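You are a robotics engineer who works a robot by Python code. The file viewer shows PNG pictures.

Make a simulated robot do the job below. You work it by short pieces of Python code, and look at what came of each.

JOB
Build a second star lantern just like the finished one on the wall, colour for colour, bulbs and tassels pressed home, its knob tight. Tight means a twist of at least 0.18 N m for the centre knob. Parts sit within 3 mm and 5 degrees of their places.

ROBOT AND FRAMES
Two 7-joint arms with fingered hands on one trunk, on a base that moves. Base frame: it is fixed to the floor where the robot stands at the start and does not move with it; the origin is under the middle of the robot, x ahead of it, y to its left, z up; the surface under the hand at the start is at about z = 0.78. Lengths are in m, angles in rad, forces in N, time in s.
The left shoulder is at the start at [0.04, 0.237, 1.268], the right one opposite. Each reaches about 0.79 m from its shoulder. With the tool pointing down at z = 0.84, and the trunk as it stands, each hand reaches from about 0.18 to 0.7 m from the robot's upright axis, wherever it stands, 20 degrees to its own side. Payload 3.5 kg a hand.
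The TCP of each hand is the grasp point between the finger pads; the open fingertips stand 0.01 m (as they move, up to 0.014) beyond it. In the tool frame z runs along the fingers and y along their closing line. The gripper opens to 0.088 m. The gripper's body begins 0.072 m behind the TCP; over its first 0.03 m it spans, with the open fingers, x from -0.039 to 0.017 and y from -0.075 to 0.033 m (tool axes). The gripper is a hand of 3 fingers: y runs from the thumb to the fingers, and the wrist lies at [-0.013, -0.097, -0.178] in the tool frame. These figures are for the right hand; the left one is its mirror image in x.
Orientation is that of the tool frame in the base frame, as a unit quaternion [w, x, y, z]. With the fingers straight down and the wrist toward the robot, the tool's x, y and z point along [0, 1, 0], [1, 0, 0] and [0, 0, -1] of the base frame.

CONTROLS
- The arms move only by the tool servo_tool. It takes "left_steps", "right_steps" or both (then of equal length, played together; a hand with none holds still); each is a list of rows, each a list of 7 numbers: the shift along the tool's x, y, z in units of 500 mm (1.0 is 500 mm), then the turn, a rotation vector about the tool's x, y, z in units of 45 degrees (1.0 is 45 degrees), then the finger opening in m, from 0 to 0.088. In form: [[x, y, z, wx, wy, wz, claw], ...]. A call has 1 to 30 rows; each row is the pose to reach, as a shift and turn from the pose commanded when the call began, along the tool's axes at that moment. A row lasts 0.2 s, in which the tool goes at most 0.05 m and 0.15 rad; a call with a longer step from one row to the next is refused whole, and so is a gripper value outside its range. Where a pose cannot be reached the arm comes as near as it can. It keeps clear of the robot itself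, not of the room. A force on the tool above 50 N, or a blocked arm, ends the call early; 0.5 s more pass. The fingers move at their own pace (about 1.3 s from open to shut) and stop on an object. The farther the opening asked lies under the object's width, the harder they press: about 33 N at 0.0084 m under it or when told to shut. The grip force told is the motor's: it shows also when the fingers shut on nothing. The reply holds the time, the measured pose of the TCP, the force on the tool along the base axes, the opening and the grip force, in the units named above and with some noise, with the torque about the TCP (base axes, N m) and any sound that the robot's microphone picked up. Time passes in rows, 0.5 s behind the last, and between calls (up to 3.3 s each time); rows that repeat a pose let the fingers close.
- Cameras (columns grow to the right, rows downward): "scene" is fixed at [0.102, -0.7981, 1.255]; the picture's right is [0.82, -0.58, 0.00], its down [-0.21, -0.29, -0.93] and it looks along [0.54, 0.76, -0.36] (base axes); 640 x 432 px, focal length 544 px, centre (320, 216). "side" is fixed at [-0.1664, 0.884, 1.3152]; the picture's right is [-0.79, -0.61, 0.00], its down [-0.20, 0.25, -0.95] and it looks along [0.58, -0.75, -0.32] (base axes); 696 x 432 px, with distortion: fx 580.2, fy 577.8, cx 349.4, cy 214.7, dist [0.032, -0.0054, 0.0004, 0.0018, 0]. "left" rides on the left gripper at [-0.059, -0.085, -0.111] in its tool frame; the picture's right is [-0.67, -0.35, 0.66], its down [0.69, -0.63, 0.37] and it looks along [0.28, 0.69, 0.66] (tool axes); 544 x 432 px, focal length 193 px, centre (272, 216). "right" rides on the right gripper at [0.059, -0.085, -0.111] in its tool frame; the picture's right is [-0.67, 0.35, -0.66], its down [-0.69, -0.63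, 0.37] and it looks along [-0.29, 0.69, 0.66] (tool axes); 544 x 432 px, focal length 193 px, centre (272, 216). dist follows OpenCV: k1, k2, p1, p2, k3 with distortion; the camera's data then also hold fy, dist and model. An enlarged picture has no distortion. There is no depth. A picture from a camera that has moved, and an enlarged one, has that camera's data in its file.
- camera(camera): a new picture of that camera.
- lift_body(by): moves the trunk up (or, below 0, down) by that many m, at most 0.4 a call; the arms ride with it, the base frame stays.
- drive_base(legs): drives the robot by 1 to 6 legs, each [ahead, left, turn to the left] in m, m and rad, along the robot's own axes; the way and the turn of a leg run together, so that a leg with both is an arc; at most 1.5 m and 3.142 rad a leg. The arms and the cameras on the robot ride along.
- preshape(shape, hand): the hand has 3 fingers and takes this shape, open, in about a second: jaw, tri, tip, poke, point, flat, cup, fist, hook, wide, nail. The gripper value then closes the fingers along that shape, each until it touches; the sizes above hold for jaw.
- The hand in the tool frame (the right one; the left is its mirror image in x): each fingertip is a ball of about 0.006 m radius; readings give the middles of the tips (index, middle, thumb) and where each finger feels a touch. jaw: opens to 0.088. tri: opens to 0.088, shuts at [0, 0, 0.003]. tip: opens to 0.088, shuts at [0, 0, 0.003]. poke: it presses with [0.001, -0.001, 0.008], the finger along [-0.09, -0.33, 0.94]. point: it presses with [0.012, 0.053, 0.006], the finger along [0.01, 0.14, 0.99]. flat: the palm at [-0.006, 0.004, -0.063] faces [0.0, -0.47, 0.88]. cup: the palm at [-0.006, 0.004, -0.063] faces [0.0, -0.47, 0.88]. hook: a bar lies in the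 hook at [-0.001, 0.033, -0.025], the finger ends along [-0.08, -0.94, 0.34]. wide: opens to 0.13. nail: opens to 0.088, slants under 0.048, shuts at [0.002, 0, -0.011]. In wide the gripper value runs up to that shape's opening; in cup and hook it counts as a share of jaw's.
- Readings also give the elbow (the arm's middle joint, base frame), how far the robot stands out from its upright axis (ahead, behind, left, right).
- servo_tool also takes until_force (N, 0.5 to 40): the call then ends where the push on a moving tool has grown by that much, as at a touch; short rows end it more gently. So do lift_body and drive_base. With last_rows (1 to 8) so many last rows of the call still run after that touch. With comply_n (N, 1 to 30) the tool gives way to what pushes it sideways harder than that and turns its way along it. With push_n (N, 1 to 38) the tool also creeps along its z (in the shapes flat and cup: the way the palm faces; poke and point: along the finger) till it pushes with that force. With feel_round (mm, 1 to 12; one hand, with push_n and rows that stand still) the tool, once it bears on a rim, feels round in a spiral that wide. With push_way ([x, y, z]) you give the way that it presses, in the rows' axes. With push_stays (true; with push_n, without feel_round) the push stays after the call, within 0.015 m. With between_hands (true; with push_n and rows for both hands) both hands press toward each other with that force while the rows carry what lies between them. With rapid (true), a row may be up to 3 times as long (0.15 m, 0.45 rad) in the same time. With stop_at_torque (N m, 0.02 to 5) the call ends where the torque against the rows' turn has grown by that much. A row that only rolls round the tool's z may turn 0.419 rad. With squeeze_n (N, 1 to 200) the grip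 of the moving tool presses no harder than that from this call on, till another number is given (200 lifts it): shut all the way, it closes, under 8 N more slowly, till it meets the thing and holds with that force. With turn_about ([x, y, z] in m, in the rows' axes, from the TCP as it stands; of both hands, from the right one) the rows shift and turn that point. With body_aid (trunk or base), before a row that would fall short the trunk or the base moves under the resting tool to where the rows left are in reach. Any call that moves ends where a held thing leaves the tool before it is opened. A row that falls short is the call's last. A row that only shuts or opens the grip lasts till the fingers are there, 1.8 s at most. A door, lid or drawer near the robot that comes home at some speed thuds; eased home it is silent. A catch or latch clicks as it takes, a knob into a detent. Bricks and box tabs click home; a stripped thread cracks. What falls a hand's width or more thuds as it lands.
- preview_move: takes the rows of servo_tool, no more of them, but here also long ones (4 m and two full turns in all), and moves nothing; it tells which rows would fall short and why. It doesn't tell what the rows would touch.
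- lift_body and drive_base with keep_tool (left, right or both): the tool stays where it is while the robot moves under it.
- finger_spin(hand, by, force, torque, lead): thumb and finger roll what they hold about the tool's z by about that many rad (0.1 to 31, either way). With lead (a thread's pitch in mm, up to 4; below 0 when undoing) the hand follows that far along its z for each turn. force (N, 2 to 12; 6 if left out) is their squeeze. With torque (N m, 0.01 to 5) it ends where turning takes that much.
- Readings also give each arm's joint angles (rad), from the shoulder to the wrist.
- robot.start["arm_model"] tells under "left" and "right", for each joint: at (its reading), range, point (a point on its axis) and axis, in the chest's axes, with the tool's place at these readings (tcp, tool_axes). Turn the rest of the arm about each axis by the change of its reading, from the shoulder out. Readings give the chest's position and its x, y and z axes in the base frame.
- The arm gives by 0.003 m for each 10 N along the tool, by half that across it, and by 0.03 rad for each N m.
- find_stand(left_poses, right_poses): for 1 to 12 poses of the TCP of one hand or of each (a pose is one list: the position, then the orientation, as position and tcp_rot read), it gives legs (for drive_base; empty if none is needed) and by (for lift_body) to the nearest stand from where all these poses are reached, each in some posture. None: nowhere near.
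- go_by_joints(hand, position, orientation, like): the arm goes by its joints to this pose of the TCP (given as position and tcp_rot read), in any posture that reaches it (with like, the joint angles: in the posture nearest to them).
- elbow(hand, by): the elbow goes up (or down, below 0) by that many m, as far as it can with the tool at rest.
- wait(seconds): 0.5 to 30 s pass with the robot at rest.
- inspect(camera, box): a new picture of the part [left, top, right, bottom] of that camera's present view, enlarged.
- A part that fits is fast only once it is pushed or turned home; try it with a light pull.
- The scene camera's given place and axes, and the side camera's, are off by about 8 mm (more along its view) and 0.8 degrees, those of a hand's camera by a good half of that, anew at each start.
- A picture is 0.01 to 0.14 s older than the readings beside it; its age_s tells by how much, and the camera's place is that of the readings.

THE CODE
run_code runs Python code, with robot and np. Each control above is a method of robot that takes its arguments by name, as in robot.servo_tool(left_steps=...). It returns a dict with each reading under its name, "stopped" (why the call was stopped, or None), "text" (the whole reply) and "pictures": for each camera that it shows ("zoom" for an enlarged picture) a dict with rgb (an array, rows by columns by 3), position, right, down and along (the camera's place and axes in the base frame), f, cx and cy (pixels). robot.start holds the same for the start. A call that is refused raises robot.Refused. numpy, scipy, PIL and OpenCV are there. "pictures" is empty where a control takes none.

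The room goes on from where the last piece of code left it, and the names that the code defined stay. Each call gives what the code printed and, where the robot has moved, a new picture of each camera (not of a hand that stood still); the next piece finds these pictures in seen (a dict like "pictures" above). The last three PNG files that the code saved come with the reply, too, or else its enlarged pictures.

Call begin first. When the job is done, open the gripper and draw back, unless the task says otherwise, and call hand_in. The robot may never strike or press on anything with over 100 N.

Request:
begin()

```text
The code runs in /workdir/runs/start0.
time_s: 0.0
left_position: [0.5136, 0.1195, 1.0987]
left_tcp_rot: [-0.001, 0.707, 0.707, 0.0]
left_force: [0.6, -0.3, 0.0]
left_wrist_torque: [0.02, 0.01, -0.01]
left_width: 0.0877
left_grasp_force: 0.0
left_shape: jaw
left_fingertips: [[-0.0058, 0.0496, 0.0015], [0.0087, 0.05, 0.0021], [0.0, -0.0497, 0.0015]]
left_joint angles: [1.073, 0.719, -0.742, 1.895, 1.426, -2.066, 1.761]
left_elbow: [0.294, 0.3726, 1.1775]
right_position: [0.4257, -0.1922, 1.0365]
right_tcp_rot: [0.0, 0.707, 0.707, -0.001]
right_force: [0.5, 0.2, 0.1]
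right_wrist_torque: [0.01, 0.01, -0.04]
right_width: 0.0874
right_grasp_force: 0.0
right_shape: jaw
right_fingertips: [[0.0051, 0.0488, 0.002], [-0.0088, 0.0503, 0.0022], [-0.0001, -0.0508, 0.0009]]
right_joint angles: [0.405, -0.182, 0.094, 2.265, 0.78, -2.513, 0.876]
right_elbow: [0.1493, -0.18, 0.9899]
trunk travel left (down, up): [-0.335, 0.12]
robot x, y, heading: [0.0018, -0.0048, 0.001]
stands out: [0.578, 0.23, 0.443, 0.308]
chest position: [-0.0155, 0.0005, 1.2605]
chest axes: [[0.9991, 0.0, -0.042], [0.0, 1.0, -0.0004], [0.042, 0.0004, 0.9991]]
at 0 s; pictures: scene, right, left, side
```

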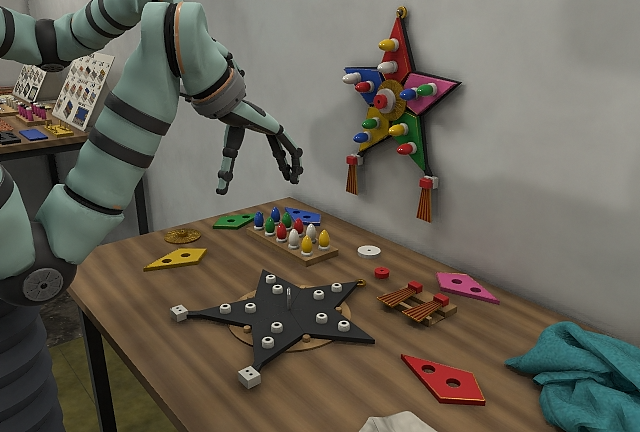

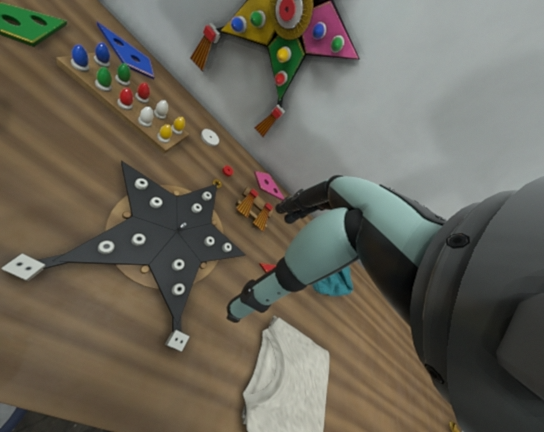

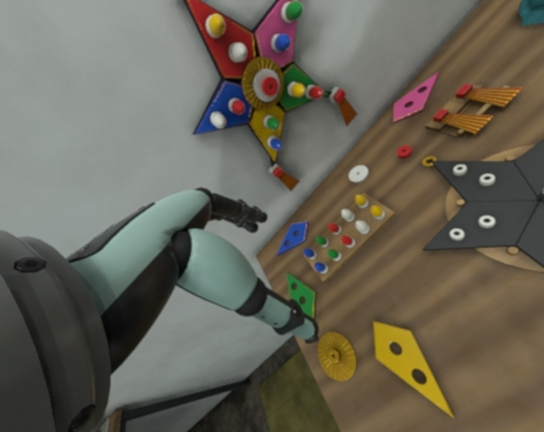

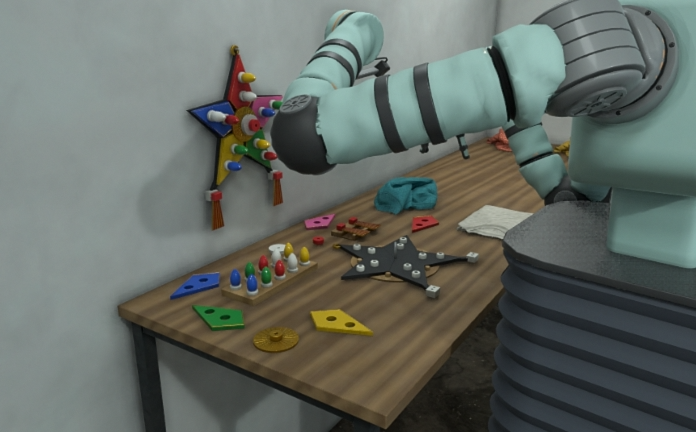

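```python
import json, os
from PIL import Image
print(robot.start.keys())
print(json.dumps(robot.start['arm_model'])[:4000])
for k,v in robot.start['pictures'].items():
    print(k, {a:(b if a!='rgb' else b.shape) for a,b in v.items()})
r=robot.inspect(camera='scene', box=[320,0,480,230])
r=robot.inspect(camera='scene', box=[160,250,400,400])
r=robot.inspect(camera='scene', box=[340,230,510,340])
print(r['text'])
print(os.getcwd())
```

```text
dict_keys(['stopped', 'text', 'time_s', 'left_position', 'left_tcp_rot', 'left_force', 'left_wrist_torque', 'left_width', 'left_grasp_force', 'left_shape', 'left_fingertips', 'left_joint angles', 'left_elbow', 'right_position', 'right_tcp_rot', 'right_force', 'right_wrist_torque', 'right_width', 'right_grasp_force', 'right_shape', 'right_fingertips', 'right_joint angles', 'right_elbow', 'trunk travel left (down, up)', 'robot x, y, heading', 'stands out', 'chest position', 'chest axes', 'pictures', 'arm_model'])
{"left": {"at": [1.07338, 0.71942, -0.74124, 1.89508, 1.42628, -2.06717, 1.76051], "range": [[-1.15192, 2.96706], [-0.40143, 2.56563], [-2.56563, 2.56563], [0.03491, 2.51327], [-2.86234, 2.86234], [-2.86234, 2.86234], [-3.00197, 3.00197]], "point": [[0.037, 0.1725, 0.0012], [0.0545, 0.2368, 0.0112], [0.1271, 0.2836, -0.0154], [0.3136, 0.3714, -0.0683], [0.369, 0.2993, -0.0377], [0.4285, 0.1305, 0.0381], [0.4634, 0.1305, -0.0043]], "axis": [[0.0007, -0.9552, -0.2959], [0.4752, -0.26, 0.8406], [-0.8034, -0.5179, 0.2939], [-0.056, -0.4256, -0.9032], [-0.306, 0.8684, -0.3902], [-0.9744, 0.1632, -0.1546], [-0.6358, -0.0004, 0.7719]], "slides": [false, false, false, false, false, false, false], "tcp": [0.533, 0.1179, -0.1354], "tool_axes": [[-0.0002, 1.0, 0.0004], [0.9991, 0.0002, 0.0433], [0.0433, 0.0004, -0.9991]]}, "right": {"at":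 [0.40561, -0.18099, 0.09477, 2.26596, 0.78016, -2.51293, 0.87598], "range": [[-1.15192, 2.96706], [-0.40143, 2.56563], [-2.56563, 2.56563], [0.03491, 2.51327], [-2.86234, 2.86234], [-2.86234, 2.86234], [-3.00197, 3.00197]], "point": [[0.037, -0.1735, 0.001], [0.0449, -0.2404, 0.0026], [0.0767, -0.2222, -0.08], [0.1778, -0.179, -0.2622], [0.2476, -0.1842, -0.1966], [0.3428, -0.2057, -0.0285], [0.3777, -0.2057, -0.0709]], "axis": [[-0.0007, -0.9555, 0.2952], [-0.918, -0.1165, -0.3791], [0.3519, 0.2015, -0.9141], [0.0952, -0.9792, -0.1792], [0.4896, -0.1107, 0.8649], [0.8314, -0.5544, 0.0367], [0.6358, 0.0003, -0.7719]], "slides": [false, false, false, false, false, false, false], "tcp": [0.4472, -0.193, -0.2019], "tool_axes": [[0.0, 1.0, 0.0003], [0.9991, 0.0, 0.0432], [0.0432, 0.0003, -0.9991]]}}
scene {'position': array([ 0.102 , -0.7981,  1.255 ]), 'right': array([ 0.8165, -0.5773,  0.    ]), 'down': array([-0.2074, -0.2934, -0.9332]), 'along': array([ 0.5388,  0.762 , -0.3593]), 'f': 543.6, 'cx': 320.0, 'cy': 216.0, 'age_s': 0.119, 'rgb': (432, 640, 3)}
right {'position': array([ 0.3413, -0.1335,  1.1481]), 'right': array([ 0.349 , -0.6695,  0.6556]), 'down': array([-0.6302, -0.6855, -0.3646]), 'along': array([ 0.6936, -0.2859, -0.6612]), 'f': 192.9, 'cx': 272.0, 'cy': 216.0, 'age_s': 0.116, 'rgb': (432, 544, 3)}
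left {'position': array([0.4292, 0.0596, 1.2101]), 'right': array([-0.3492, -0.6706, -0.6544]), 'down': array([-0.6297,  0.6852, -0.3661]), 'along': array([ 0.6939,  0.2843, -0.6616]), 'f': 192.9, 'cx': 272.0, 'cy': 216.0, 'age_s': 0.124, 'rgb': (432, 544, 3)}
side {'position': array([-0.1664,  0.884 ,  1.3152]), 'right': array([-0.7886, -0.6149,  0.    ]), 'down': array([-0.1968,  0.2523, -0.9474]), 'along': array([ 0.5826, -0.7471, -0.32  ]), 'f': 580.2, 'cx': 349.4, 'cy': 214.7, 'fy': 577.8, 'dist': array([ 0.032 , -0.0054,  0.0004,  0.0018,  0.    ]), 'model': 'radial', 'age_s': 0.121, 'rgb': (432, 696, 3)}
3.76 times; it has an f, cx and cy of its own
/workdir/runs/start0
at 0 s; pictures: 002_zoom.png, 003_zoom.png, 004_zoom.png
```

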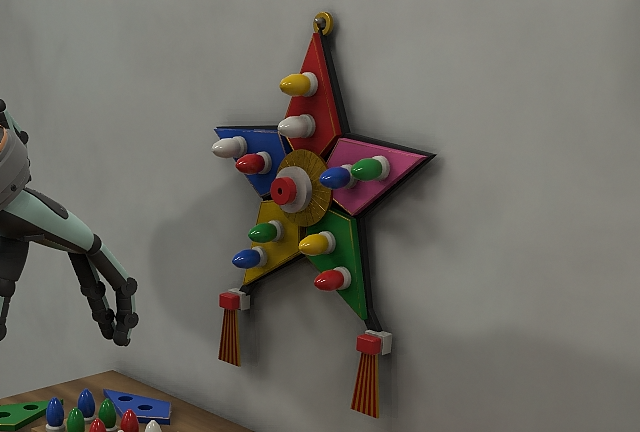

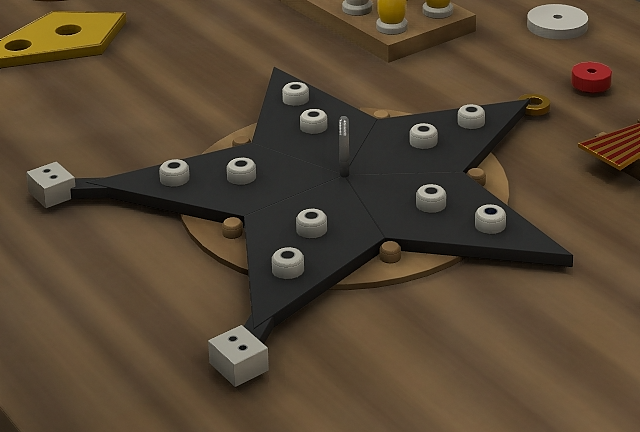

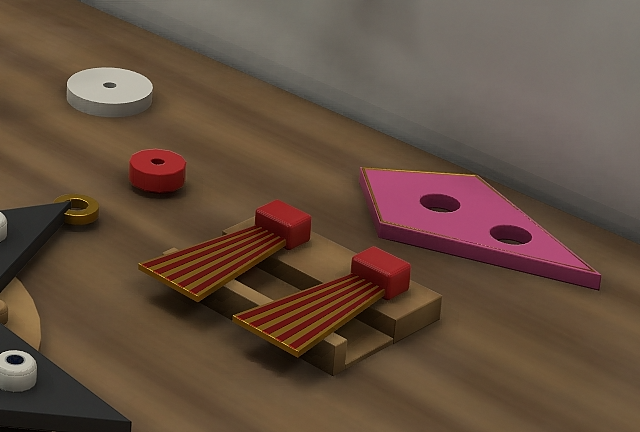

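```python
r=robot.inspect(camera='scene', box=[335,55,445,135])
r=robot.inspect(camera='scene', box=[330,130,450,230])
r=robot.inspect(camera='scene', box=[230,195,350,275])
```

```text
at 0 s; pictures: 005_zoom.png, 006_zoom.png, 007_zoom.png
```

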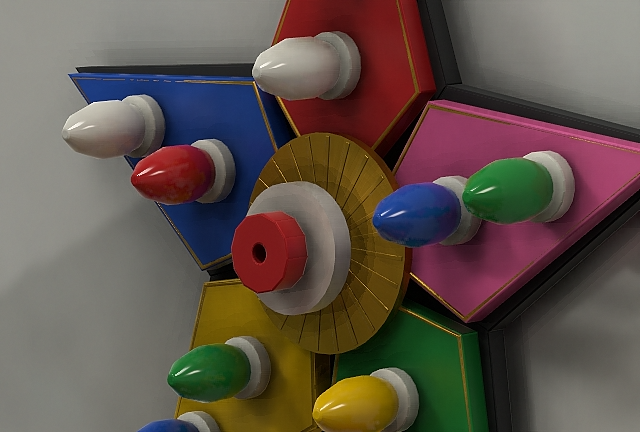

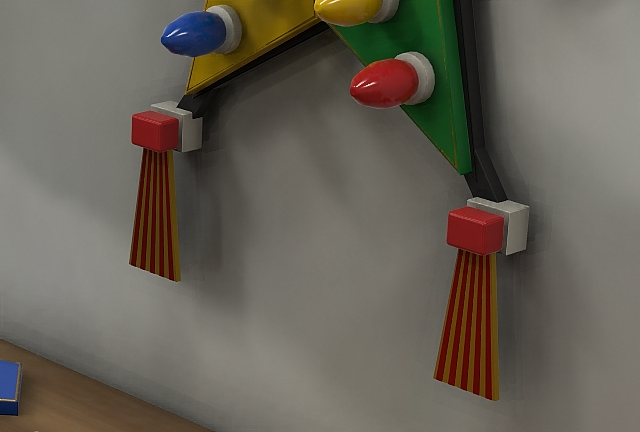

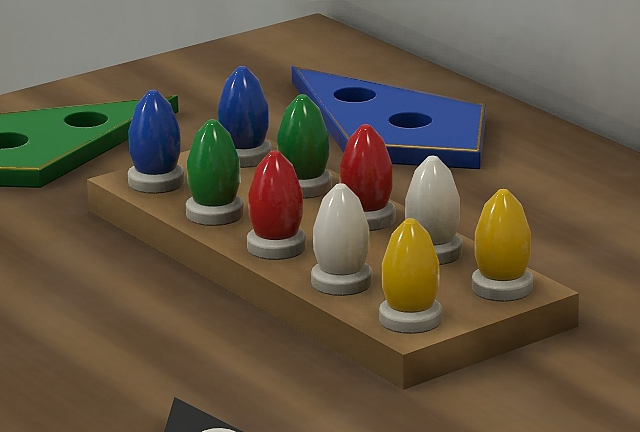

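```python
r=robot.inspect(camera='side', box=[160,230,330,360])
r=robot.inspect(camera='side', box=[320,210,490,310])
r=robot.inspect(camera='side', box=[180,70,300,190])
```

```text
at 0 s; pictures: 008_zoom.png, 009_zoom.png, 010_zoom.png
```

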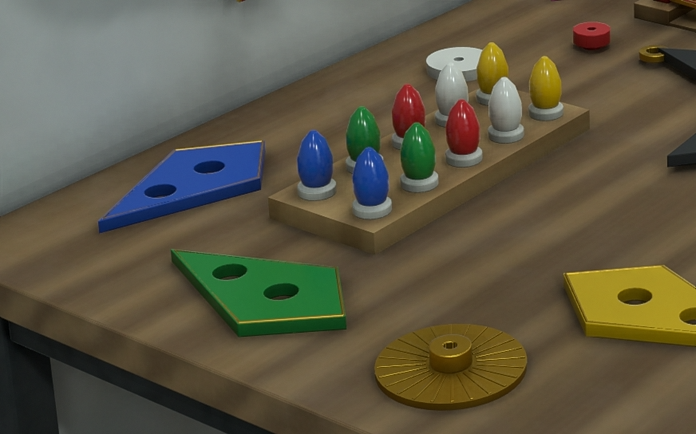

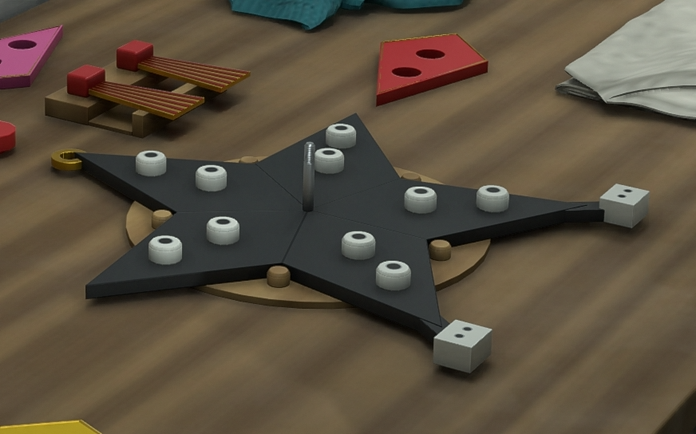

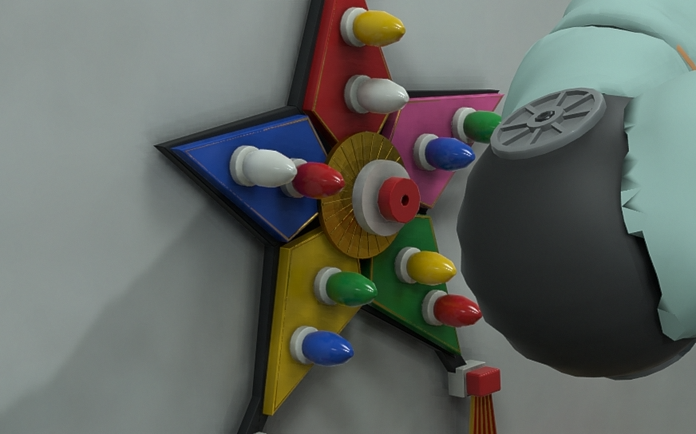

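```python
lib = r'''
import numpy as np, cv2, time, pickle
from PIL import Image, ImageDraw
from scipy.spatial.transform import Rotation as Rot
from scipy.optimize import least_squares
np.set_printoptions(precision=4, suppress=True, linewidth=160)
def q2R(q): return Rot.from_quat([q[1],q[2],q[3],q[0]]).as_matrix()
def R2q(R):
    q=Rot.from_matrix(R).as_quat(); return [float(q[3]),float(q[0]),float(q[1]),float(q[2])]
def rv(v): return Rot.from_rotvec(np.asarray(v,float)).as_matrix()
def camR(p):
    R=np.array([p['right'],p['down'],p['along']],float).T
    u,s,vt=np.linalg.svd(R); return u@vt
def ray(p,uv):
    fy=p.get('fy',p['f'])
    if p.get('dist') is not None and np.any(p.get('dist')):
        K=np.array([[p['f'],0,p['cx']],[0,fy,p['cy']],[0,0,1]])
        x,y=cv2.undistortPoints(np.array([[uv]],float),K,np.array(p['dist'])).ravel()
    else:
        x=(uv[0]-p['cx'])/p['f']; y=(uv[1]-p['cy'])/fy
    d=camR(p)@np.array([x,y,1.]); return np.array(p['position'],float), d/np.linalg.norm(d)
def onz(p,uv,z):
    o,d=ray(p,uv); return o+d*(z-o[2])/d[2]
def tri(obs):
    A=np.zeros((3,3));b=np.zeros(3);rs=[ray(p,uv) for p,uv in obs]
    for o,d in rs:
        M=np.eye(3)-np.outer(d,d);A+=M;b+=M@o
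    X=np.linalg.solve(A,b)
    return X,[float(np.linalg.norm(np.cross(X-o,d))) for o,d in rs]
def proj(p,X):
    X=np.atleast_2d(np.asarray(X,float)); c=(X-np.array(p['position']))@camR(p)
    x=c[:,0]/c[:,2];y=c[:,1]/c[:,2]
    if p.get('dist') is not None and np.any(p.get('dist')):
        k1,k2,p1,p2,k3=p['dist'];r2=x*x+y*y;k=1+k1*r2+k2*r2*r2+k3*r2**3
        x,y=x*k+2*p1*x*y+p2*(r2+2*x*x),y*k+p1*(r2+2*y*y)+2*p2*x*y
    return np.stack([p['f']*x+p['cx'],p.get('fy',p['f'])*y+p['cy']],1)
def Rdown(yaw):
    # fingers down; yaw=0: tool y (thumb->fingers) along +x
    return rv([0,0,yaw])@np.array([[0,1,0],[1,0,0],[0,0,-1.]])
'''
open('lib0.py','w').write(lib); exec(lib)
print(os.listdir('.'))
P0=robot.start['pictures']
S=P0['scene'];D=P0['side']
pts={'studtop':((289,288),(395,243)),'knob':((382,269),(318.5,237)),'white':((369,249),(276.5,244.5)),'ros':((182,232),(270,333)),
'blockL':((179,310),(433,289)),'blockR':((249,372),(473,255)),'ring':((361,283),(336,247))}
for k,(a,b) in pts.items(): print(k,tri([(S,a),(D,b)]))
for k,uv in dict(red=(443,378),pink=(468,287),yel=(176,259),green=(233,221),blue=(303,216),tas1=(415,287),tas2=(441,299),rack=(293,245)).items(): print(k,onz(S,uv,0.79))
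```

```text
['now.json', '.link', '.new', '.mark', '.shown', 'lib0.py', 'printed.txt', 'pics']
studtop (array([ 0.5043, -0.1427,  0.8356]), [0.0009837330709050846, 0.0009837330709050803])
knob (array([ 0.7179, -0.1266,  0.803 ]), [0.0010695656394913743, 0.0010695656394914127])
white (array([ 0.7678, -0.0319,  0.7978]), [0.003749590674257259, 0.0037495906742572678])
ros (array([0.488 , 0.2681, 0.7973]), [0.000732688833509489, 0.0007326888335095601])
blockL (array([ 0.3527, -0.0516,  0.802 ]), [0.0022699948123650394, 0.002269994812365012])
blockR (array([ 0.3679, -0.2578,  0.804 ]), [0.0018011848231761763, 0.0018011848231761181])
ring (array([ 0.6653, -0.1293,  0.7897]), [0.00035663381762531123, 0.0003566338176256064])
red [ 0.5847 -0.4013  0.79  ]
pink [ 0.8113 -0.2507  0.79  ]
yel [0.4306 0.1592 0.79  ]
green [0.6154 0.2784 0.79  ]
blue [0.7662 0.2114 0.79  ]
tas1 [ 0.7344 -0.1963  0.79  ]
tas2 [ 0.7404 -0.2526  0.79  ]
rack [0.6557 0.0828 0.79  ]
at 0 s; pictures: none, as the robot has not moved
```

```python
lib1=r'''
def ortho(p,z,x0,x1,y0,y1,res=0.001,grid=0.05):
    xs=np.arange(x1,x0,-res);ys=np.arange(y1,y0,-res)
    X,Y=np.meshgrid(xs,ys,indexing='ij')
    Pw=np.stack([X.ravel(),Y.ravel(),np.full(X.size,z)],1)
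    uv=proj(p,Pw).reshape(X.shape+(2,)).astype(np.float32)-0.5
    dep=((Pw-np.array(p['position']))@np.array(p['along'])).reshape(X.shape)
    uv[dep<0.01]=-100
    im=cv2.remap(np.ascontiguousarray(p['rgb']),uv[...,0],uv[...,1],cv2.INTER_CUBIC)
    if grid:
        ov=im.copy()
        for x in np.arange(np.ceil(x0/grid)*grid,x1,grid):
            r=int(round((x1-x)/res));cv2.line(ov,(0,r),(im.shape[1],r),(255,255,255),1)
        for y in np.arange(np.ceil(y0/grid)*grid,y1,grid):
            c=int(round((y1-y)/res));cv2.line(ov,(c,0),(c,im.shape[0]),(255,255,255),1)
        im=cv2.addWeighted(im,0.8,ov,0.2,0)
        for x in np.arange(np.ceil(x0/grid)*grid,x1,grid):
            r=int(round((x1-x)/res));cv2.putText(im,'%.3g'%round(x,4),(2,r-2),0,0.35,(255,255,0),1)
        for y in np.arange(np.ceil(y0/grid)*grid,y1,grid):
            c=int(round((y1-y)/res));cv2.putText(im,'%.3g'%round(y,4),(c+2,10),0,0.35,(255,255,0),1)
    return im
def save(im,name): Image.fromarray(np.ascontiguousarray(im)).save(name)
'''
open('lib1.py','w').write(lib1); exec(lib1)
save(ortho(S,0.785,0.2,0.95,-0.6,0.45,0.001,0.1),'o1.png')
save(ortho(D,0.785,0.2,0.95,-0.6,0.45,0.001,0.1),'o2.png')
print(onz(D,(385,414),0.78),onz(D,(118,305),0.78),onz(S,(290,198),0.78))
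print(tri([(S,(402,11)),(D,(234,50))]), tri([(S,(378,101)),(D,(250,125))]))
```

```text
[0.2209 0.3052 0.78  ] [0.8246 0.3532 0.78  ] [0.826  0.3642 0.78  ]
(array([ 0.8488, -0.0056,  1.249 ]), [0.0014770322127686361, 0.0014770322127681482]) (array([0.8039, 0.0003, 1.0881]), [0.002639859929329857, 0.0026398599293295548])
at 0 s; pictures: o1.png, o2.png
```

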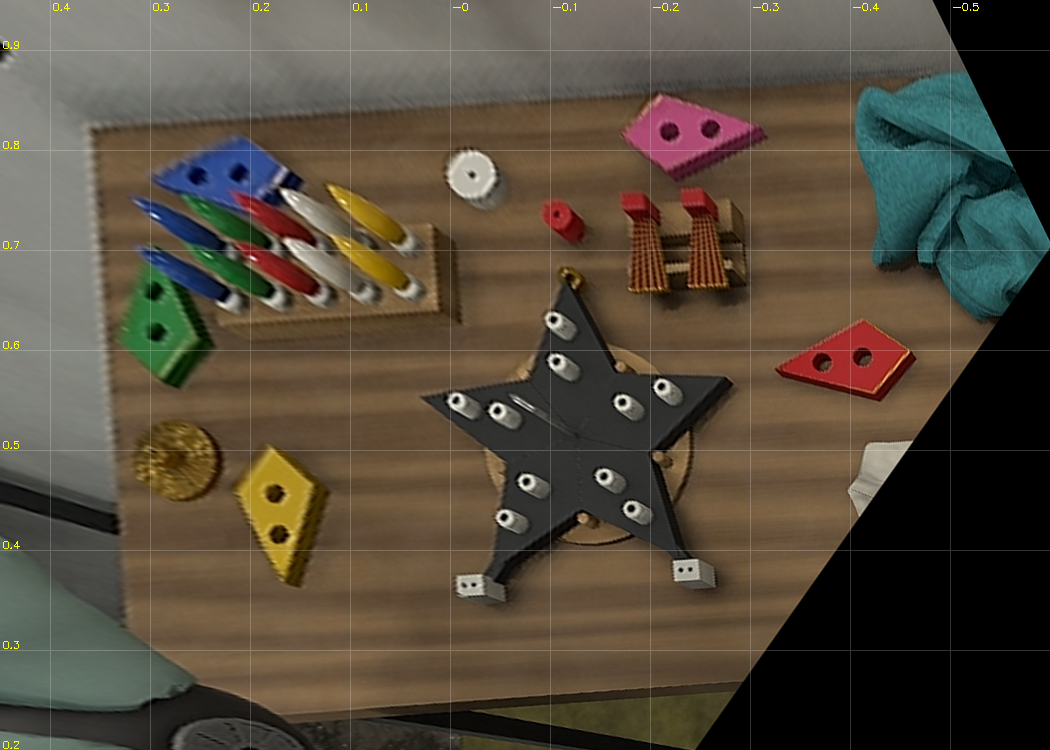

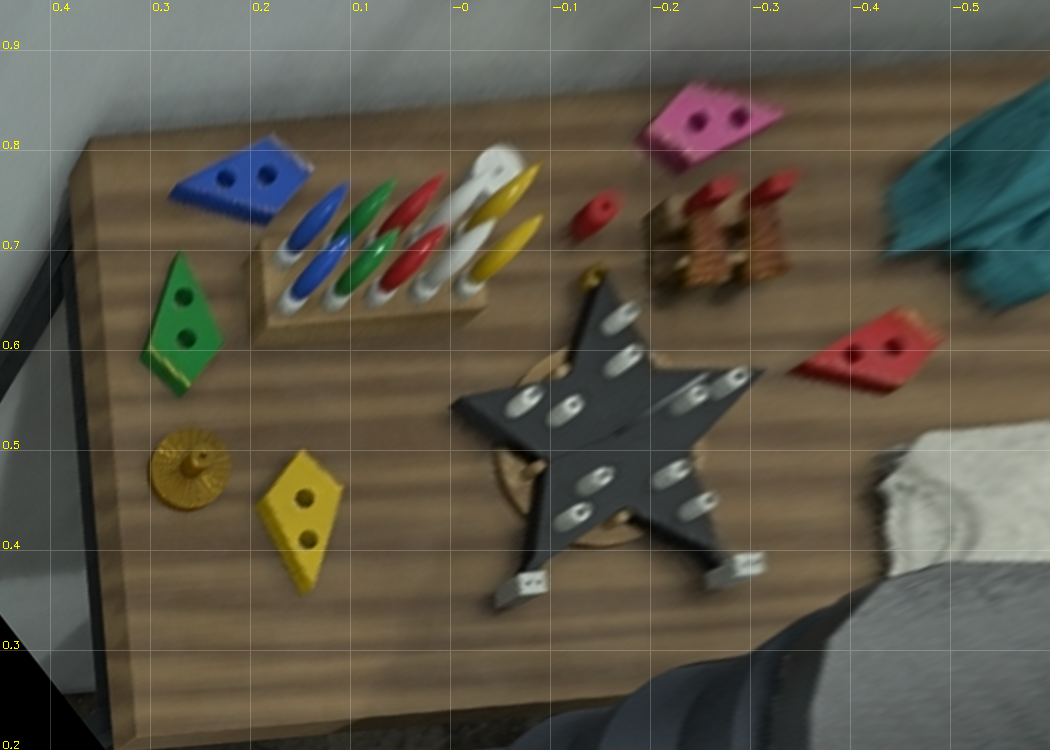

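```python
def pose(p,yaw): return [float(v) for v in p]+R2q(Rdown(np.radians(yaw)))
def fs(hand,ps):
    try:
        r=robot.find_stand(**{hand+'_poses':ps}); return r['text']
    except robot.Refused as e: return 'REF '+str(e)
print('pink',fs('right',[pose([0.82,-0.24,0.785],2)]))
print('blue',fs('left',[pose([0.77,0.21,0.785],8)]))
print('green L',fs('left',[pose([0.63,0.27,0.785],90)]))
print('green L',fs('left',[pose([0.63,0.27,0.785],-90)]))
print('green place L',fs('left',[pose([0.44,-0.2,0.8],-49)]))
print('red R',fs('right',[pose([0.59,-0.40,0.785],6),pose([0.59,-0.135,0.8],-85)]))
print('white R',fs('right',[pose([0.768,-0.03,0.785],0)]))
print('bulb R',fs('right',[pose([0.70,0.18,0.82],30),pose([0.5,-0.14,0.82],30)]))
print('bulb L',fs('left',[pose([0.70,0.18,0.82],-30),pose([0.5,-0.24,0.82],-30)]))
```

```text
pink legs: [[0.15, 0.0, 0.0], [0.0, 0.0, 0.262]]
by: -0.2
blue legs: [[0.15, 0.0, 0.0]]
by: -0.2
green L legs: []
by: -0.3
green L legs: [[0.15, 0.0, 0.0]]
by: -0.2
green place L legs: [[0.0, -0.075, 0.0]]
by: -0.1
red R legs: []
by: -0.3
white R legs: [[0.15, 0.0, 0.0]]
by: -0.2
bulb R legs: [[0.0, 0.075, 0.0], [0.0, 0.0, 0.262]]
by: -0.3
bulb L legs: [[0.0, 0.0, -0.262]]
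by: -0.2
at 0 s; pictures: scene, side
```

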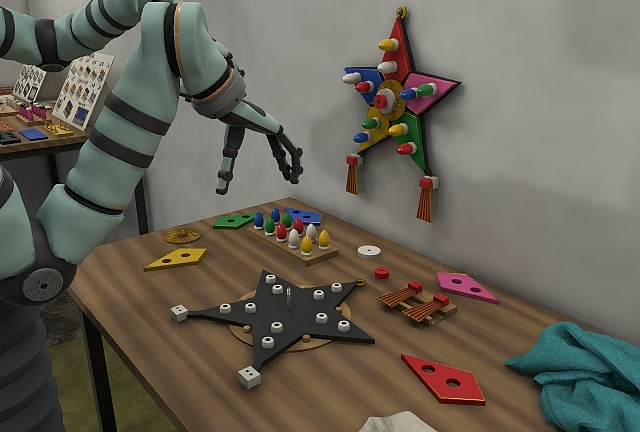

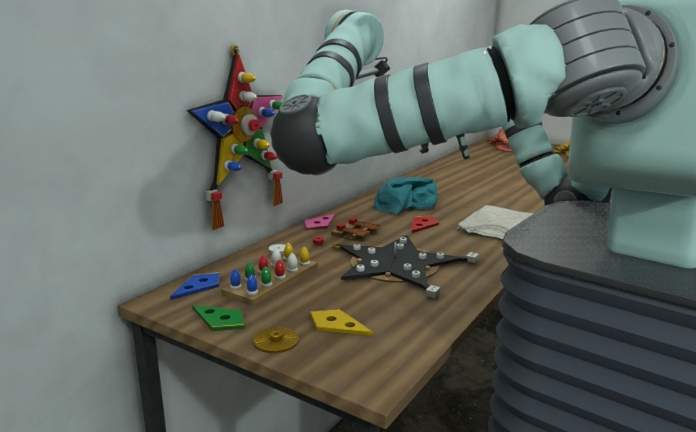

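```python
for nm,p,uvs in [('side',D,[(503,240),(497,330),(492,420)]),('scene',S,[(45,320),(58,390),(64,425)])]:
    for uv in uvs:
        o,d=ray(p,uv)
        print(nm,uv,[np.round(o+d*(y-o[1])/d[1],3) for y in (0.15,0.08,0,-0.08,-0.15)])
r=robot.inspect(camera='side', box=[400,130,696,432])
r=robot.inspect(camera='scene', box=[0,220,220,432])
```

```text
side (503, 240) [array([0.133, 0.15 , 1.02 ]), array([0.161, 0.08 , 0.992]), array([0.194, 0.   , 0.96 ]), array([ 0.226, -0.08 ,  0.927]), array([ 0.255, -0.15 ,  0.899])]
side (497, 330) [array([0.13 , 0.15 , 0.878]), array([0.158, 0.08 , 0.836]), array([0.19 , 0.   , 0.788]), array([ 0.222, -0.08 ,  0.741]), array([ 0.251, -0.15 ,  0.699])]
side (492, 420) [array([0.125, 0.15 , 0.721]), array([0.153, 0.08 , 0.664]), array([0.185, 0.   , 0.599]), array([ 0.216, -0.08 ,  0.535]), array([ 0.244, -0.15 ,  0.478])]
scene (45, 320) [array([0.184, 0.15 , 0.744]), array([0.178, 0.08 , 0.782]), array([0.171, 0.   , 0.825]), array([ 0.164, -0.08 ,  0.868]), array([ 0.158, -0.15 ,  0.906])]
scene (58, 390) [array([0.181, 0.15 , 0.596]), array([0.175, 0.08 , 0.644]), array([0.168, 0.   , 0.7  ]), array([ 0.162, -0.08 ,  0.756]), array([ 0.156, -0.15 ,  0.804])]
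scene (64, 425) [array([0.179, 0.15 , 0.516]), array([0.173, 0.08 , 0.57 ]), array([0.167, 0.   , 0.633]), array([ 0.16 , -0.08 ,  0.695]), array([ 0.154, -0.15 ,  0.75 ])]
at 0 s; pictures: 021_zoom.png, 022_zoom.png
```

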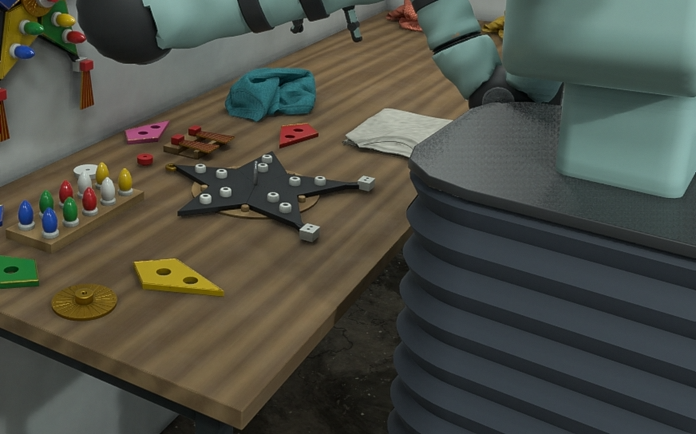

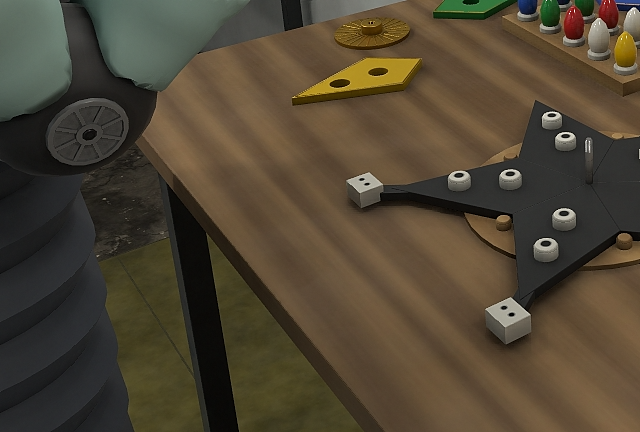

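```python
lib2=r'''
AM=robot.start['arm_model']
ST={}
def upd(r):
    for k,v in r.items():
        if k not in('pictures',): ST[k]=v
    return r
def tcp(h): return np.array(ST[h+'_position'],float), q2R(ST[h+'_tcp_rot'])
def chest(): return np.array(ST['chest position'],float), np.array(ST['chest axes'],float).T
def fk(h,q):
    m=AM[h];R=np.eye(3);t=np.zeros(3);pts=[];axs=[]
    for i in range(7):
        a=np.array(m['axis'][i]);a=a/np.linalg.norm(a);p=np.array(m['point'][i])
        pts.append(R@p+t);axs.append(R@a)
        Ri=rv(a*(q[i]-m['at'][i]));t=R@(p-Ri@p)+t;R=R@Ri
    return R@np.array(m['tcp'])+t, R@np.array(m['tool_axes']).T, np.array(pts), np.array(axs)
def ik(h,p,R,cp,cR,q0,marg=0.08,it=60):
    pc=cR.T@(np.array(p)-cp);Rc=cR.T@R
    rg=np.array(AM[h]['range']);lo=rg[:,0]+marg;hi=rg[:,1]-marg
    q=np.clip(np.array(q0,float),lo,hi)
    for k in range(it):
        x,Rx,pts,axs=fk(h,q)
        e=np.r_[pc-x,0.25*Rot.from_matrix(Rc@Rx.T).as_rotvec()]
        if np.linalg.norm(e)<3e-4:break
        J=np.vstack([np.cross(axs,x-pts).T,0.25*axs.T])
        act=np.ones(7,bool)
        for _ in range(3):
            Ja=J*act;dq=Ja.T@np.linalg.solve(Ja@Ja.T+4e-4*np.eye(6),e)
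            bad=((q>=hi-1e-6)&(dq>0))|((q<=lo+1e-6)&(dq<0))
            if not bad.any():break
            act&=~bad
        q=np.clip(q+dq*min(1,0.5/(np.abs(dq).max()+1e-9)),lo,hi)
    return q,float(np.linalg.norm(e)),pts@cR.T+cp
def standchest(x,y,th,dz):
    Rz=rv([0,0,th]);return np.array([x,y,0])+Rz@np.array([-0.0173,0.005,1.2605+dz]), Rz@np.array(robot.start['chest axes']).T
def iks(h,p,R,cp,cR,n=12,seed=0):
    rs=np.random.RandomState(seed);rg=np.array(AM[h]['range']);out=[]
    for i in range(n):
        q0=AM['left']['at'] if i==0 else AM['right']['at'] if i==1 else rs.uniform(rg[:,0],rg[:,1])
        q,e,pts=ik(h,p,R,cp,cR,q0)
        if e<1e-3: out.append((q,pts))
    return out
'''
open('lib2.py','w').write(lib2); exec(lib2)
upd(robot.start)
cp,cR=chest()
for h in('left','right'):
    x,R,pts,axs=fk(h,ST[h+'_joint angles']);print(cR@x+cp,tcp(h)[0]);print(pts@cR.T+cp)
L=[]
for i in range(8):
    r=upd(robot.wait(seconds=0.5));L.append(r['right_position']+r['right_tcp_rot']+r['right_force']+r['robot x, y, heading'])
print(np.array(L));print(r['text'])
for uv in [(505,237),(527,215),(548,204),(530,263),(696,300),(600,285)]: print(onz(D,uv,0.99))
```

```text
[0.5112 0.118  1.1023] [0.5136 0.1195 1.0987]
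[[0.0215 0.173  1.2601]
 [0.0394 0.2373 1.2693]
 [0.1108 0.2841 1.2396]
 [0.2949 0.3718 1.1788]
 [0.3516 0.2997 1.207 ]
 [0.4142 0.1308 1.2801]
 [0.4472 0.1308 1.2363]]
[ 0.4227 -0.1921  1.0396] [ 0.4257 -0.1922  1.0365]
[[ 0.0215 -0.173   1.26  ]
 [ 0.0295 -0.2399  1.2613]
 [ 0.0577 -0.2217  1.1774]
 [ 0.1509 -0.1783  0.9911]
 [ 0.2235 -0.1834  1.0536]
 [ 0.3259 -0.2049  1.2174]
 [ 0.359  -0.2048  1.1735]]
[[ 0.4254 -0.1921  1.036   0.      0.707   0.707  -0.001   0.4    -0.3    -0.2     0.0018 -0.0048  0.001 ]
 [ 0.4254 -0.1921  1.036   0.      0.707   0.707  -0.001  -0.7     0.3     1.4     0.0018 -0.0048  0.001 ]
 [ 0.4254 -0.1921  1.036   0.      0.707   0.707  -0.001   1.2    -0.5     0.3     0.0018 -0.0048  0.001 ]
 [ 0.4254 -0.1921  1.036   0.      0.707   0.707  -0.001   0.     -0.3     0.1     0.0018 -0.0048  0.001 ]
 [ 0.4254 -0.1921  1.036   0.      0.707   0.707  -0.001   1.5    -0.2     0.      0.0018 -0.0048  0.001 ]
 [ 0.4254 -0.1921  1.036   0.      0.707   0.707  -0.001   0.2    -0.3     0.      0.0018 -0.0048  0.001 ]
 [ 0.4254 -0.1921  1.036   0.      0.707   0.707  -0.001  -0.2    -0.8     0.6     0.0018 -0.0048  0.001 ]
 [ 0.4254 -0.1921  1.036   0.      0.707   0.707  -0.001   0.9     0.3    -0.5     0.0018 -0.0048  0.001 ]]
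time_s: 4.1
left_position: [0.5134, 0.1197, 1.0991]
left_tcp_rot: [-0.001, 0.707, 0.707, 0.0]
left_force: [-0.8, 0.2, -0.5]
left_mean force: [0.04, -0.06, -0.1]
left_wrist_torque: [0.02, 0.02, 0.01]
left_width: 0.0877
left_grasp_force: 0.0
left_shape: jaw
left_fingertips: [[-0.0058, 0.0496, 0.0015], [0.0087, 0.05, 0.0021], [0.0, -0.0497, 0.0015]]
left_joint angles: [1.073, 0.721, -0.74, 1.895, 1.429, -2.068, 1.761]
left_elbow: [0.294, 0.3726, 1.1775]
right_position: [0.4254, -0.1921, 1.036]
right_tcp_rot: [0.0, 0.707, 0.707, -0.001]
right_force: [0.9, 0.3, -0.5]
right_mean force: [-0.4, 0.04, 0.35]
right_wrist_torque: [0.01, 0.01, 0.01]
right_width: 0.0874
right_grasp_force: 0.1
right_shape: jaw
right_fingertips: [[0.0051, 0.0488, 0.002], [-0.0088, 0.0503, 0.0022], [-0.0001, -0.0508, 0.0009]]
right_joint angles: [0.405, -0.182, 0.094, 2.265, 0.78, -2.513, 0.876]
right_elbow: [0.1493, -0.18, 0.9899]
trunk travel left (down, up): [-0.335, 0.12]
robot x, y, heading: [0.0018, -0.0048, 0.001]
stands out: [0.578, 0.23, 0.444, 0.308]
chest position: [-0.0155, 0.0005, 1.2605]
chest axes: [[0.9991, 0.0, -0.042], [0.0, 1.0, -0.0004], [0.042, 0.0004, 0.9991]]
[0.166  0.0612 0.99  ]
[ 0.1809 -0.0642  0.99  ]
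[ 0.1752 -0.1493  0.99  ]
[0.0962 0.1366 0.99  ]
[-0.1028  0.1223  0.99  ]
[-0.0008  0.1502  0.99  ]
at 4 s; pictures: scene, side
```

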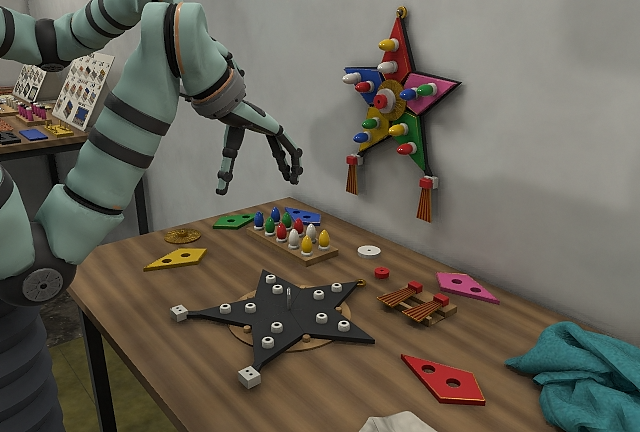

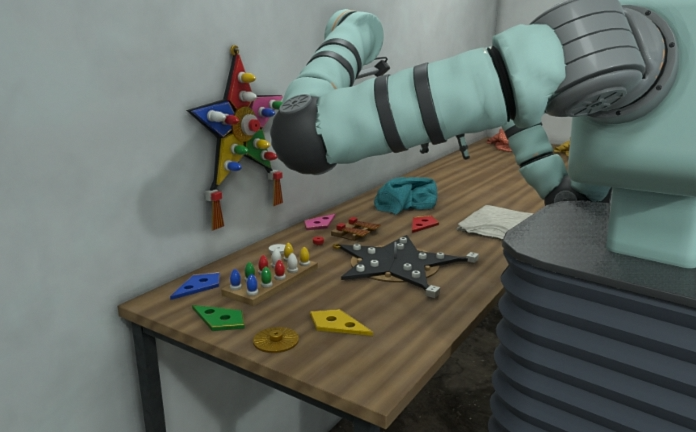

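```python
def feas(h,p,yaw,st,n=6):
    cp,cR=standchest(*st)
    s=iks(h,p,Rdown(np.radians(yaw)),cp,cR,n)
    if not s: return '  --  '
    return '%.2f/%d'%(max(a[1][3][2] for a in s),len(s))
t=time.time()
tests=[('right','pink',[0.82,-0.25,0.785],2),('right','pinkP',[0.535,-0.22,0.8],23),('right','red',[0.59,-0.405,0.785],6),('right','redP',[0.59,-0.135,0.8],-85),('left','redP',[0.59,-0.135,0.8],-85),('right','redP2',[0.59,-0.135,0.8],95),
('left','blue',[0.77,0.21,0.785],8),('left','blueP',[0.525,-0.06,0.8],-13),('left','green',[0.62,0.27,0.785],90),('left','green',[0.62,0.27,0.785],-90),('left','greenP',[0.44,-0.2,0.8],-49),('right','greenP',[0.44,-0.2,0.8],-49),('left','yel',[0.43,0.155,0.785],-86),('left','yelP',[0.43,-0.1,0.8],-121),('right','yel',[0.43,0.155,0.785],94),('right','yelP',[0.43,-0.1,0.8],59),('right','white',[0.768,-0.03,0.785],10),('left','white',[0.768,-0.03,0.785],-10),('left','bulb',[0.70,0.02,0.82],0),('right','bulb',[0.70,0.18,0.82],10),('right','tas',[0.74,-0.26,0.81],0)]
sts=[(0,0,0,-0.1),(0.04,0,0,-0.1),(0.04,0,0,-0.2),(0.04,0,0,-0.27),(0.04,0,0.4,-0.2),(0.04,0,-0.4,-0.2)]
print(sts)
for h,n,p,y in tests: print('%5s %7s %5d'%(h,n,y),[feas(h,p,y,s) for s in sts])
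print(time.time()-t)
```

```text
[(0, 0, 0, -0.1), (0.04, 0, 0, -0.1), (0.04, 0, 0, -0.2), (0.04, 0, 0, -0.27), (0.04, 0, 0.4, -0.2), (0.04, 0, -0.4, -0.2)]
right    pink     2 ['  --  ', '  --  ', '  --  ', '  --  ', '0.98/4', '  --  ']
right   pinkP    23 ['1.22/6', '1.23/6', '1.00/4', '0.97/4', '1.05/4', '1.06/6']
right     red     6 ['1.15/5', '1.18/6', '1.06/5', '1.07/5', '1.10/5', '1.09/5']
right    redP   -85 ['  --  ', '1.14/5', '1.13/4', '1.11/4', '1.17/3', '  --  ']
 left    redP   -85 ['  --  ', '  --  ', '  --  ', '1.03/4', '  --  ', '1.15/5']
right   redP2    95 ['  --  ', '1.14/5', '1.13/5', '1.11/5', '1.16/4', '  --  ']
 left    blue     8 ['  --  ', '  --  ', '  --  ', '  --  ', '  --  ', '1.00/5']
 left   blueP   -13 ['1.07/3', '1.12/3', '1.03/4', '0.98/4', '0.99/3', '1.09/5']
 left   green    90 ['  --  ', '1.12/5', '1.10/5', '1.05/5', '  --  ', '1.16/3']
 left   green   -90 ['  --  ', '  --  ', '1.07/5', '1.05/5', '  --  ', '1.14/4']
 left  greenP   -49 ['1.03/3', '1.03/3', '0.98/4', '0.95/4', '  --  ', '1.02/4']
right  greenP   -49 ['1.17/4', '1.19/4', '1.12/4', '1.06/1', '  --  ', '1.11/3']
 left     yel   -86 ['1.22/5', '1.22/4', '1.20/3', '1.15/3', '1.18/5', '1.16/4']
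 left    yelP  -121 ['1.16/4', '1.19/4', '1.18/5', '1.16/5', '1.08/4', '1.22/5']
right     yel    94 ['1.17/3', '1.19/3', '0.92/2', '0.88/2', '1.19/5', '0.96/2']
right    yelP    59 ['1.22/6', '1.24/5', '1.06/5', '1.06/4', '  --  ', '0.91/3']
right   white    10 ['  --  ', '  --  ', '  --  ', '  --  ', '0.99/5', '  --  ']
 left   white   -10 ['  --  ', '  --  ', '  --  ', '  --  ', '  --  ', '0.99/5']
 left    bulb     0 ['  --  ', '1.08/4', '1.01/4', '0.97/5', '  --  ', '1.02/5']
right    bulb    10 ['  --  ', '  --  ', '  --  ', '  --  ', '1.11/5', '  --  ']
right     tas     0 ['  --  ', '  --  ', '1.06/5', '0.94/4', '1.02/5', '  --  ']
23.70418953895569
at 4 s; pictures: none, as the robot has not moved
```

```python
lib3=r'''
GW={'left':0.088,'right':0.088}
def mkrows(h,way,w=None,step=0.04,astep=0.12,hold=0):
    p0,R0=tcp(h);rows=[];pa,Ra=p0,R0
    w=GW[h] if w is None else w
    for pb,Rb in way:
        pb=np.array(pb,float);Rb=Ra if Rb is None else Rb
        dr=Rot.from_matrix(Ra.T@Rb).as_rotvec()
        n=max(1,int(np.ceil(max(np.linalg.norm(pb-pa)/step,np.linalg.norm(dr)/astep)-1e-6)))
        for i in range(1,n+1):
            p=pa+(pb-pa)*i/n;R=Ra@rv(dr*i/n)
            rows.append([float(v) for v in np.r_[R0.T@(p-p0)/0.5,Rot.from_matrix(R0.T@R).as_rotvec()/(np.pi/4),w]])
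        pa,Ra=pb,Rb
    return rows+[rows[-1]]*hold
def yawof(R): return np.degrees(np.arctan2(R[1,1],R[0,1]))
def tiltof(R): return np.degrees(np.arccos(np.clip(-R[2,2],-1,1)))
def st(h,tag=''):
    p,R=tcp(h)
    print(tag,h,p,'yaw %.1f tilt %.1f'%(yawof(R),tiltof(R)),'w',ST[h+'_width'],'g',ST[h+'_grasp_force'],'F',ST[h+'_force'],'elb',ST[h+'_elbow'],'q',np.round(ST[h+'_joint angles'],2),('STOP '+str(ST['stopped'])) if ST.get('stopped') else '')
KNOWN=set(robot.start.keys())|{'left_mean force','right_mean force'}
def extra(r):
    for l in r['text'].split('\n'):
        if l.split(':')[0] not in KNOWN: print('   >',l)
def servo(h,rows,**kw):
    r=upd(robot.servo_tool(**{h+'_steps':rows},**kw));GW[h]=rows[-1][6];extra(r);return r
def prev(h,way,**kw):
    return robot.preview_move(**{h+'_steps':mkrows(h,way,**kw)})
'''
open('lib3.py','w').write(lib3); exec(lib3)
r=prev('right',[([0.45,-0.19,0.95],Rdown(0))]);print({k:v for k,v in r.items() if k!='pictures'})
r=prev('right',[([0.85,-0.19,0.85],Rdown(0))]);print({k:v for k,v in r.items() if k!='pictures'})
r=upd(robot.lift_body(by=-0.12,keep_tool='both'));print(r['text'])
```

```text
{'stopped': None, 'text': 'every row is in reach\nright fingertips at the last pose, as now bent (base frame): [[0.498, -0.185, 0.951], [0.499, -0.199, 0.95], [0.399, -0.19, 0.951]]', 'every row is in reach': '', 'right fingertips at the last pose, as now bent (base frame)': [[0.498, -0.185, 0.951], [0.499, -0.199, 0.95], [0.399, -0.19, 0.951]]}
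{'stopped': None, 'text': 'right hand would fall short: row 8, 9, 10, 11, 12 (row 8: the arm is stretched; short by 0.008 m and 0.0 rad; no clear posture reaches the last pose from here; it does with the base 0.1 m ahead and 0.0 to the left and the trunk moved by -0.3; with body_aid the robot looks for a place from which the rows are in reach)\nright fingertips at the last pose, as now bent (base frame): [[0.898, -0.185, 0.851], [0.899, -0.199, 0.85], [0.799, -0.19, 0.852]]', 'right hand would fall short': 'row 8, 9, 10, 11, 12 (row 8: the arm is stretched; short by 0.008 m and 0.0 rad; no clear posture reaches the last pose from here; it does with the base 0.1 m ahead and 0.0 to the left and the trunk moved by -0.3; with body_aid the robot looks for a place from which the rows are in reach)', 'right fingertips at the last pose, as now bent (base frame)': [[0.898, -0.185, 0.851], [0.899, -0.199, 0.85], [0.799, -0.19, 0.852]]}
time_s: 4.7
left_position: [0.5134, 0.1197, 1.0991]
left_tcp_rot: [-0.001, 0.707, 0.707, 0.0]
left_force: [-0.4, 0.2, -0.1]
left_wrist_torque: [0.0, 0.02, 0.0]
left_width: 0.0877
left_grasp_force: 0.1
left_shape: jaw
left_fingertips: [[-0.0058, 0.0496, 0.0015], [0.0087, 0.05, 0.0021], [0.0, -0.0497, 0.0015]]
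left_joint angles: [1.073, 0.721, -0.74, 1.895, 1.429, -2.068, 1.761]
left_elbow: [0.294, 0.3726, 1.1775]
right_position: [0.4258, -0.1923, 1.0362]
right_tcp_rot: [0.0, 0.707, 0.707, -0.001]
right_force: [0.4, -0.3, -0.7]
right_wrist_torque: [0.01, 0.02, 0.0]
right_width: 0.0874
right_grasp_force: 0.1
right_shape: jaw
right_fingertips: [[0.0051, 0.0488, 0.002], [-0.0088, 0.0503, 0.0022], [-0.0001, -0.0508, 0.0009]]
right_joint angles: [0.407, -0.182, 0.096, 2.265, 0.78, -2.513, 0.876]
right_elbow: [0.1532, -0.177, 0.9891]
right hand out of reach, approached as far as the arm can: row 1
trunk travel left (down, up): [-0.332, 0.123]
robot x, y, heading: [0.0018, -0.0048, 0.001]
stands out: [0.578, 0.23, 0.444, 0.308]
chest position: [-0.0154, 0.0005, 1.2605]
chest axes: [[0.9991, 0.0, -0.0421], [0.0, 1.0, -0.0004], [0.0421, 0.0004, 0.9991]]
at 5 s; pictures: scene, side
```

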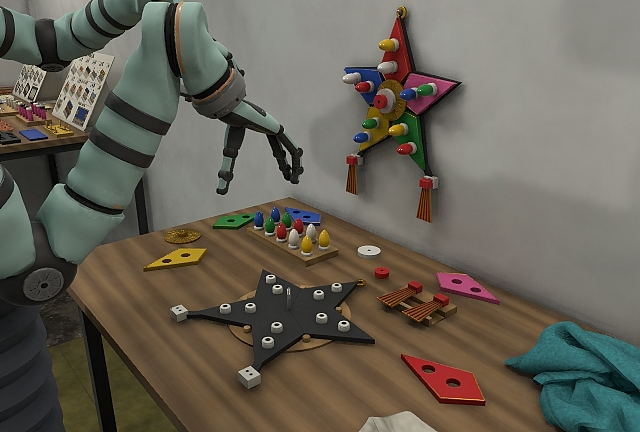

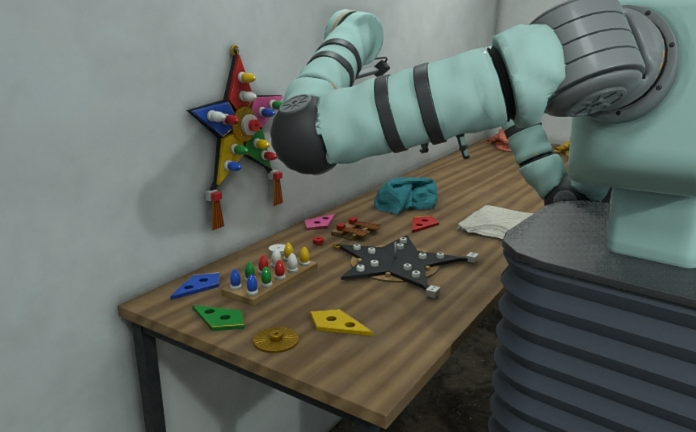

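```python
cp,cR=chest()
s=iks('right',[0.50,-0.22,1.0],Rdown(np.radians(10)),cp,cR,30)
for q,pts in sorted(s,key=lambda a:a[1][3][2]): print(np.round(q,2),pts[3])
r=upd(robot.elbow(hand='right',by=0.15));extra(r);st('right')
```

```text
[ 0.47  0.12  0.1   1.91  0.89 -2.09  0.64] [ 0.1813 -0.2643  1.0004]
[ 0.51 -0.08  0.27  1.92  2.43  2.12  2.13] [ 0.1832 -0.2074  1.0023]
[ 0.54 -0.18  0.36  1.92  0.65 -2.12  0.33] [ 0.1854 -0.1787  1.0088]
[ 0.47  0.29 -0.03  1.91  2.78  2.02  2.57] [ 0.182  -0.3105  1.0095]
[ 0.58 -0.27  0.45  1.92  0.57 -2.1   0.23] [ 0.188  -0.1551  1.0172]
[ 0.59 -0.28  0.46  1.92  2.27  2.1   1.93] [ 0.1883 -0.1529  1.0181]
[ 0.51  0.6  -0.27  1.92  1.11 -1.83  0.98] [ 0.1893 -0.3873  1.0504]
[ 0.66  0.91 -0.59  1.93  1.17 -1.55  1.15] [ 0.2045 -0.4459  1.1231]
[ 0.67  0.92 -0.62  1.93  1.18 -1.53  1.16] [ 0.2056 -0.4481  1.1277]
[ 0.75  1.01 -0.75  1.93 -2.78  1.43 -2.75] [ 0.2118 -0.4593  1.156 ]
[ 0.75  1.01 -0.75  1.93 -2.78  1.43 -2.75] [ 0.2119 -0.4593  1.156 ]
[ 0.77  1.03 -0.78  1.93 -2.77  1.41 -2.72] [ 0.2134 -0.4614  1.163 ]
[ 0.84  1.07 -0.88  1.94 -2.72  1.34 -2.64] [ 0.2179 -0.4657  1.1818]
[ 0.94  1.13 -1.03  1.94 -2.67  1.26 -2.53] [ 0.224  -0.469   1.2075]
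[ 1.12  1.19 -1.27  1.95  1.15 -1.12  1.38] [ 0.2337 -0.4682  1.246 ]
[ 1.84  1.09 -2.23  1.94 -2.57  0.64 -1.67] [ 0.2707 -0.4085  1.3744]
[ 2.01  0.95 -2.48  1.93 -2.71  0.5  -1.29] [ 0.2822 -0.3678  1.4079]
 right [ 0.4266 -0.192   1.0371] yaw 0.0 tilt 0.2 w 0.0875 g 0.1 F [-1.1, 0.8, 0.5] elb [0.2069, -0.4578, 1.1444] q [ 0.72  0.98 -0.67  2.29  1.32 -1.96  1.78]
at 6 s; pictures: scene, side
```

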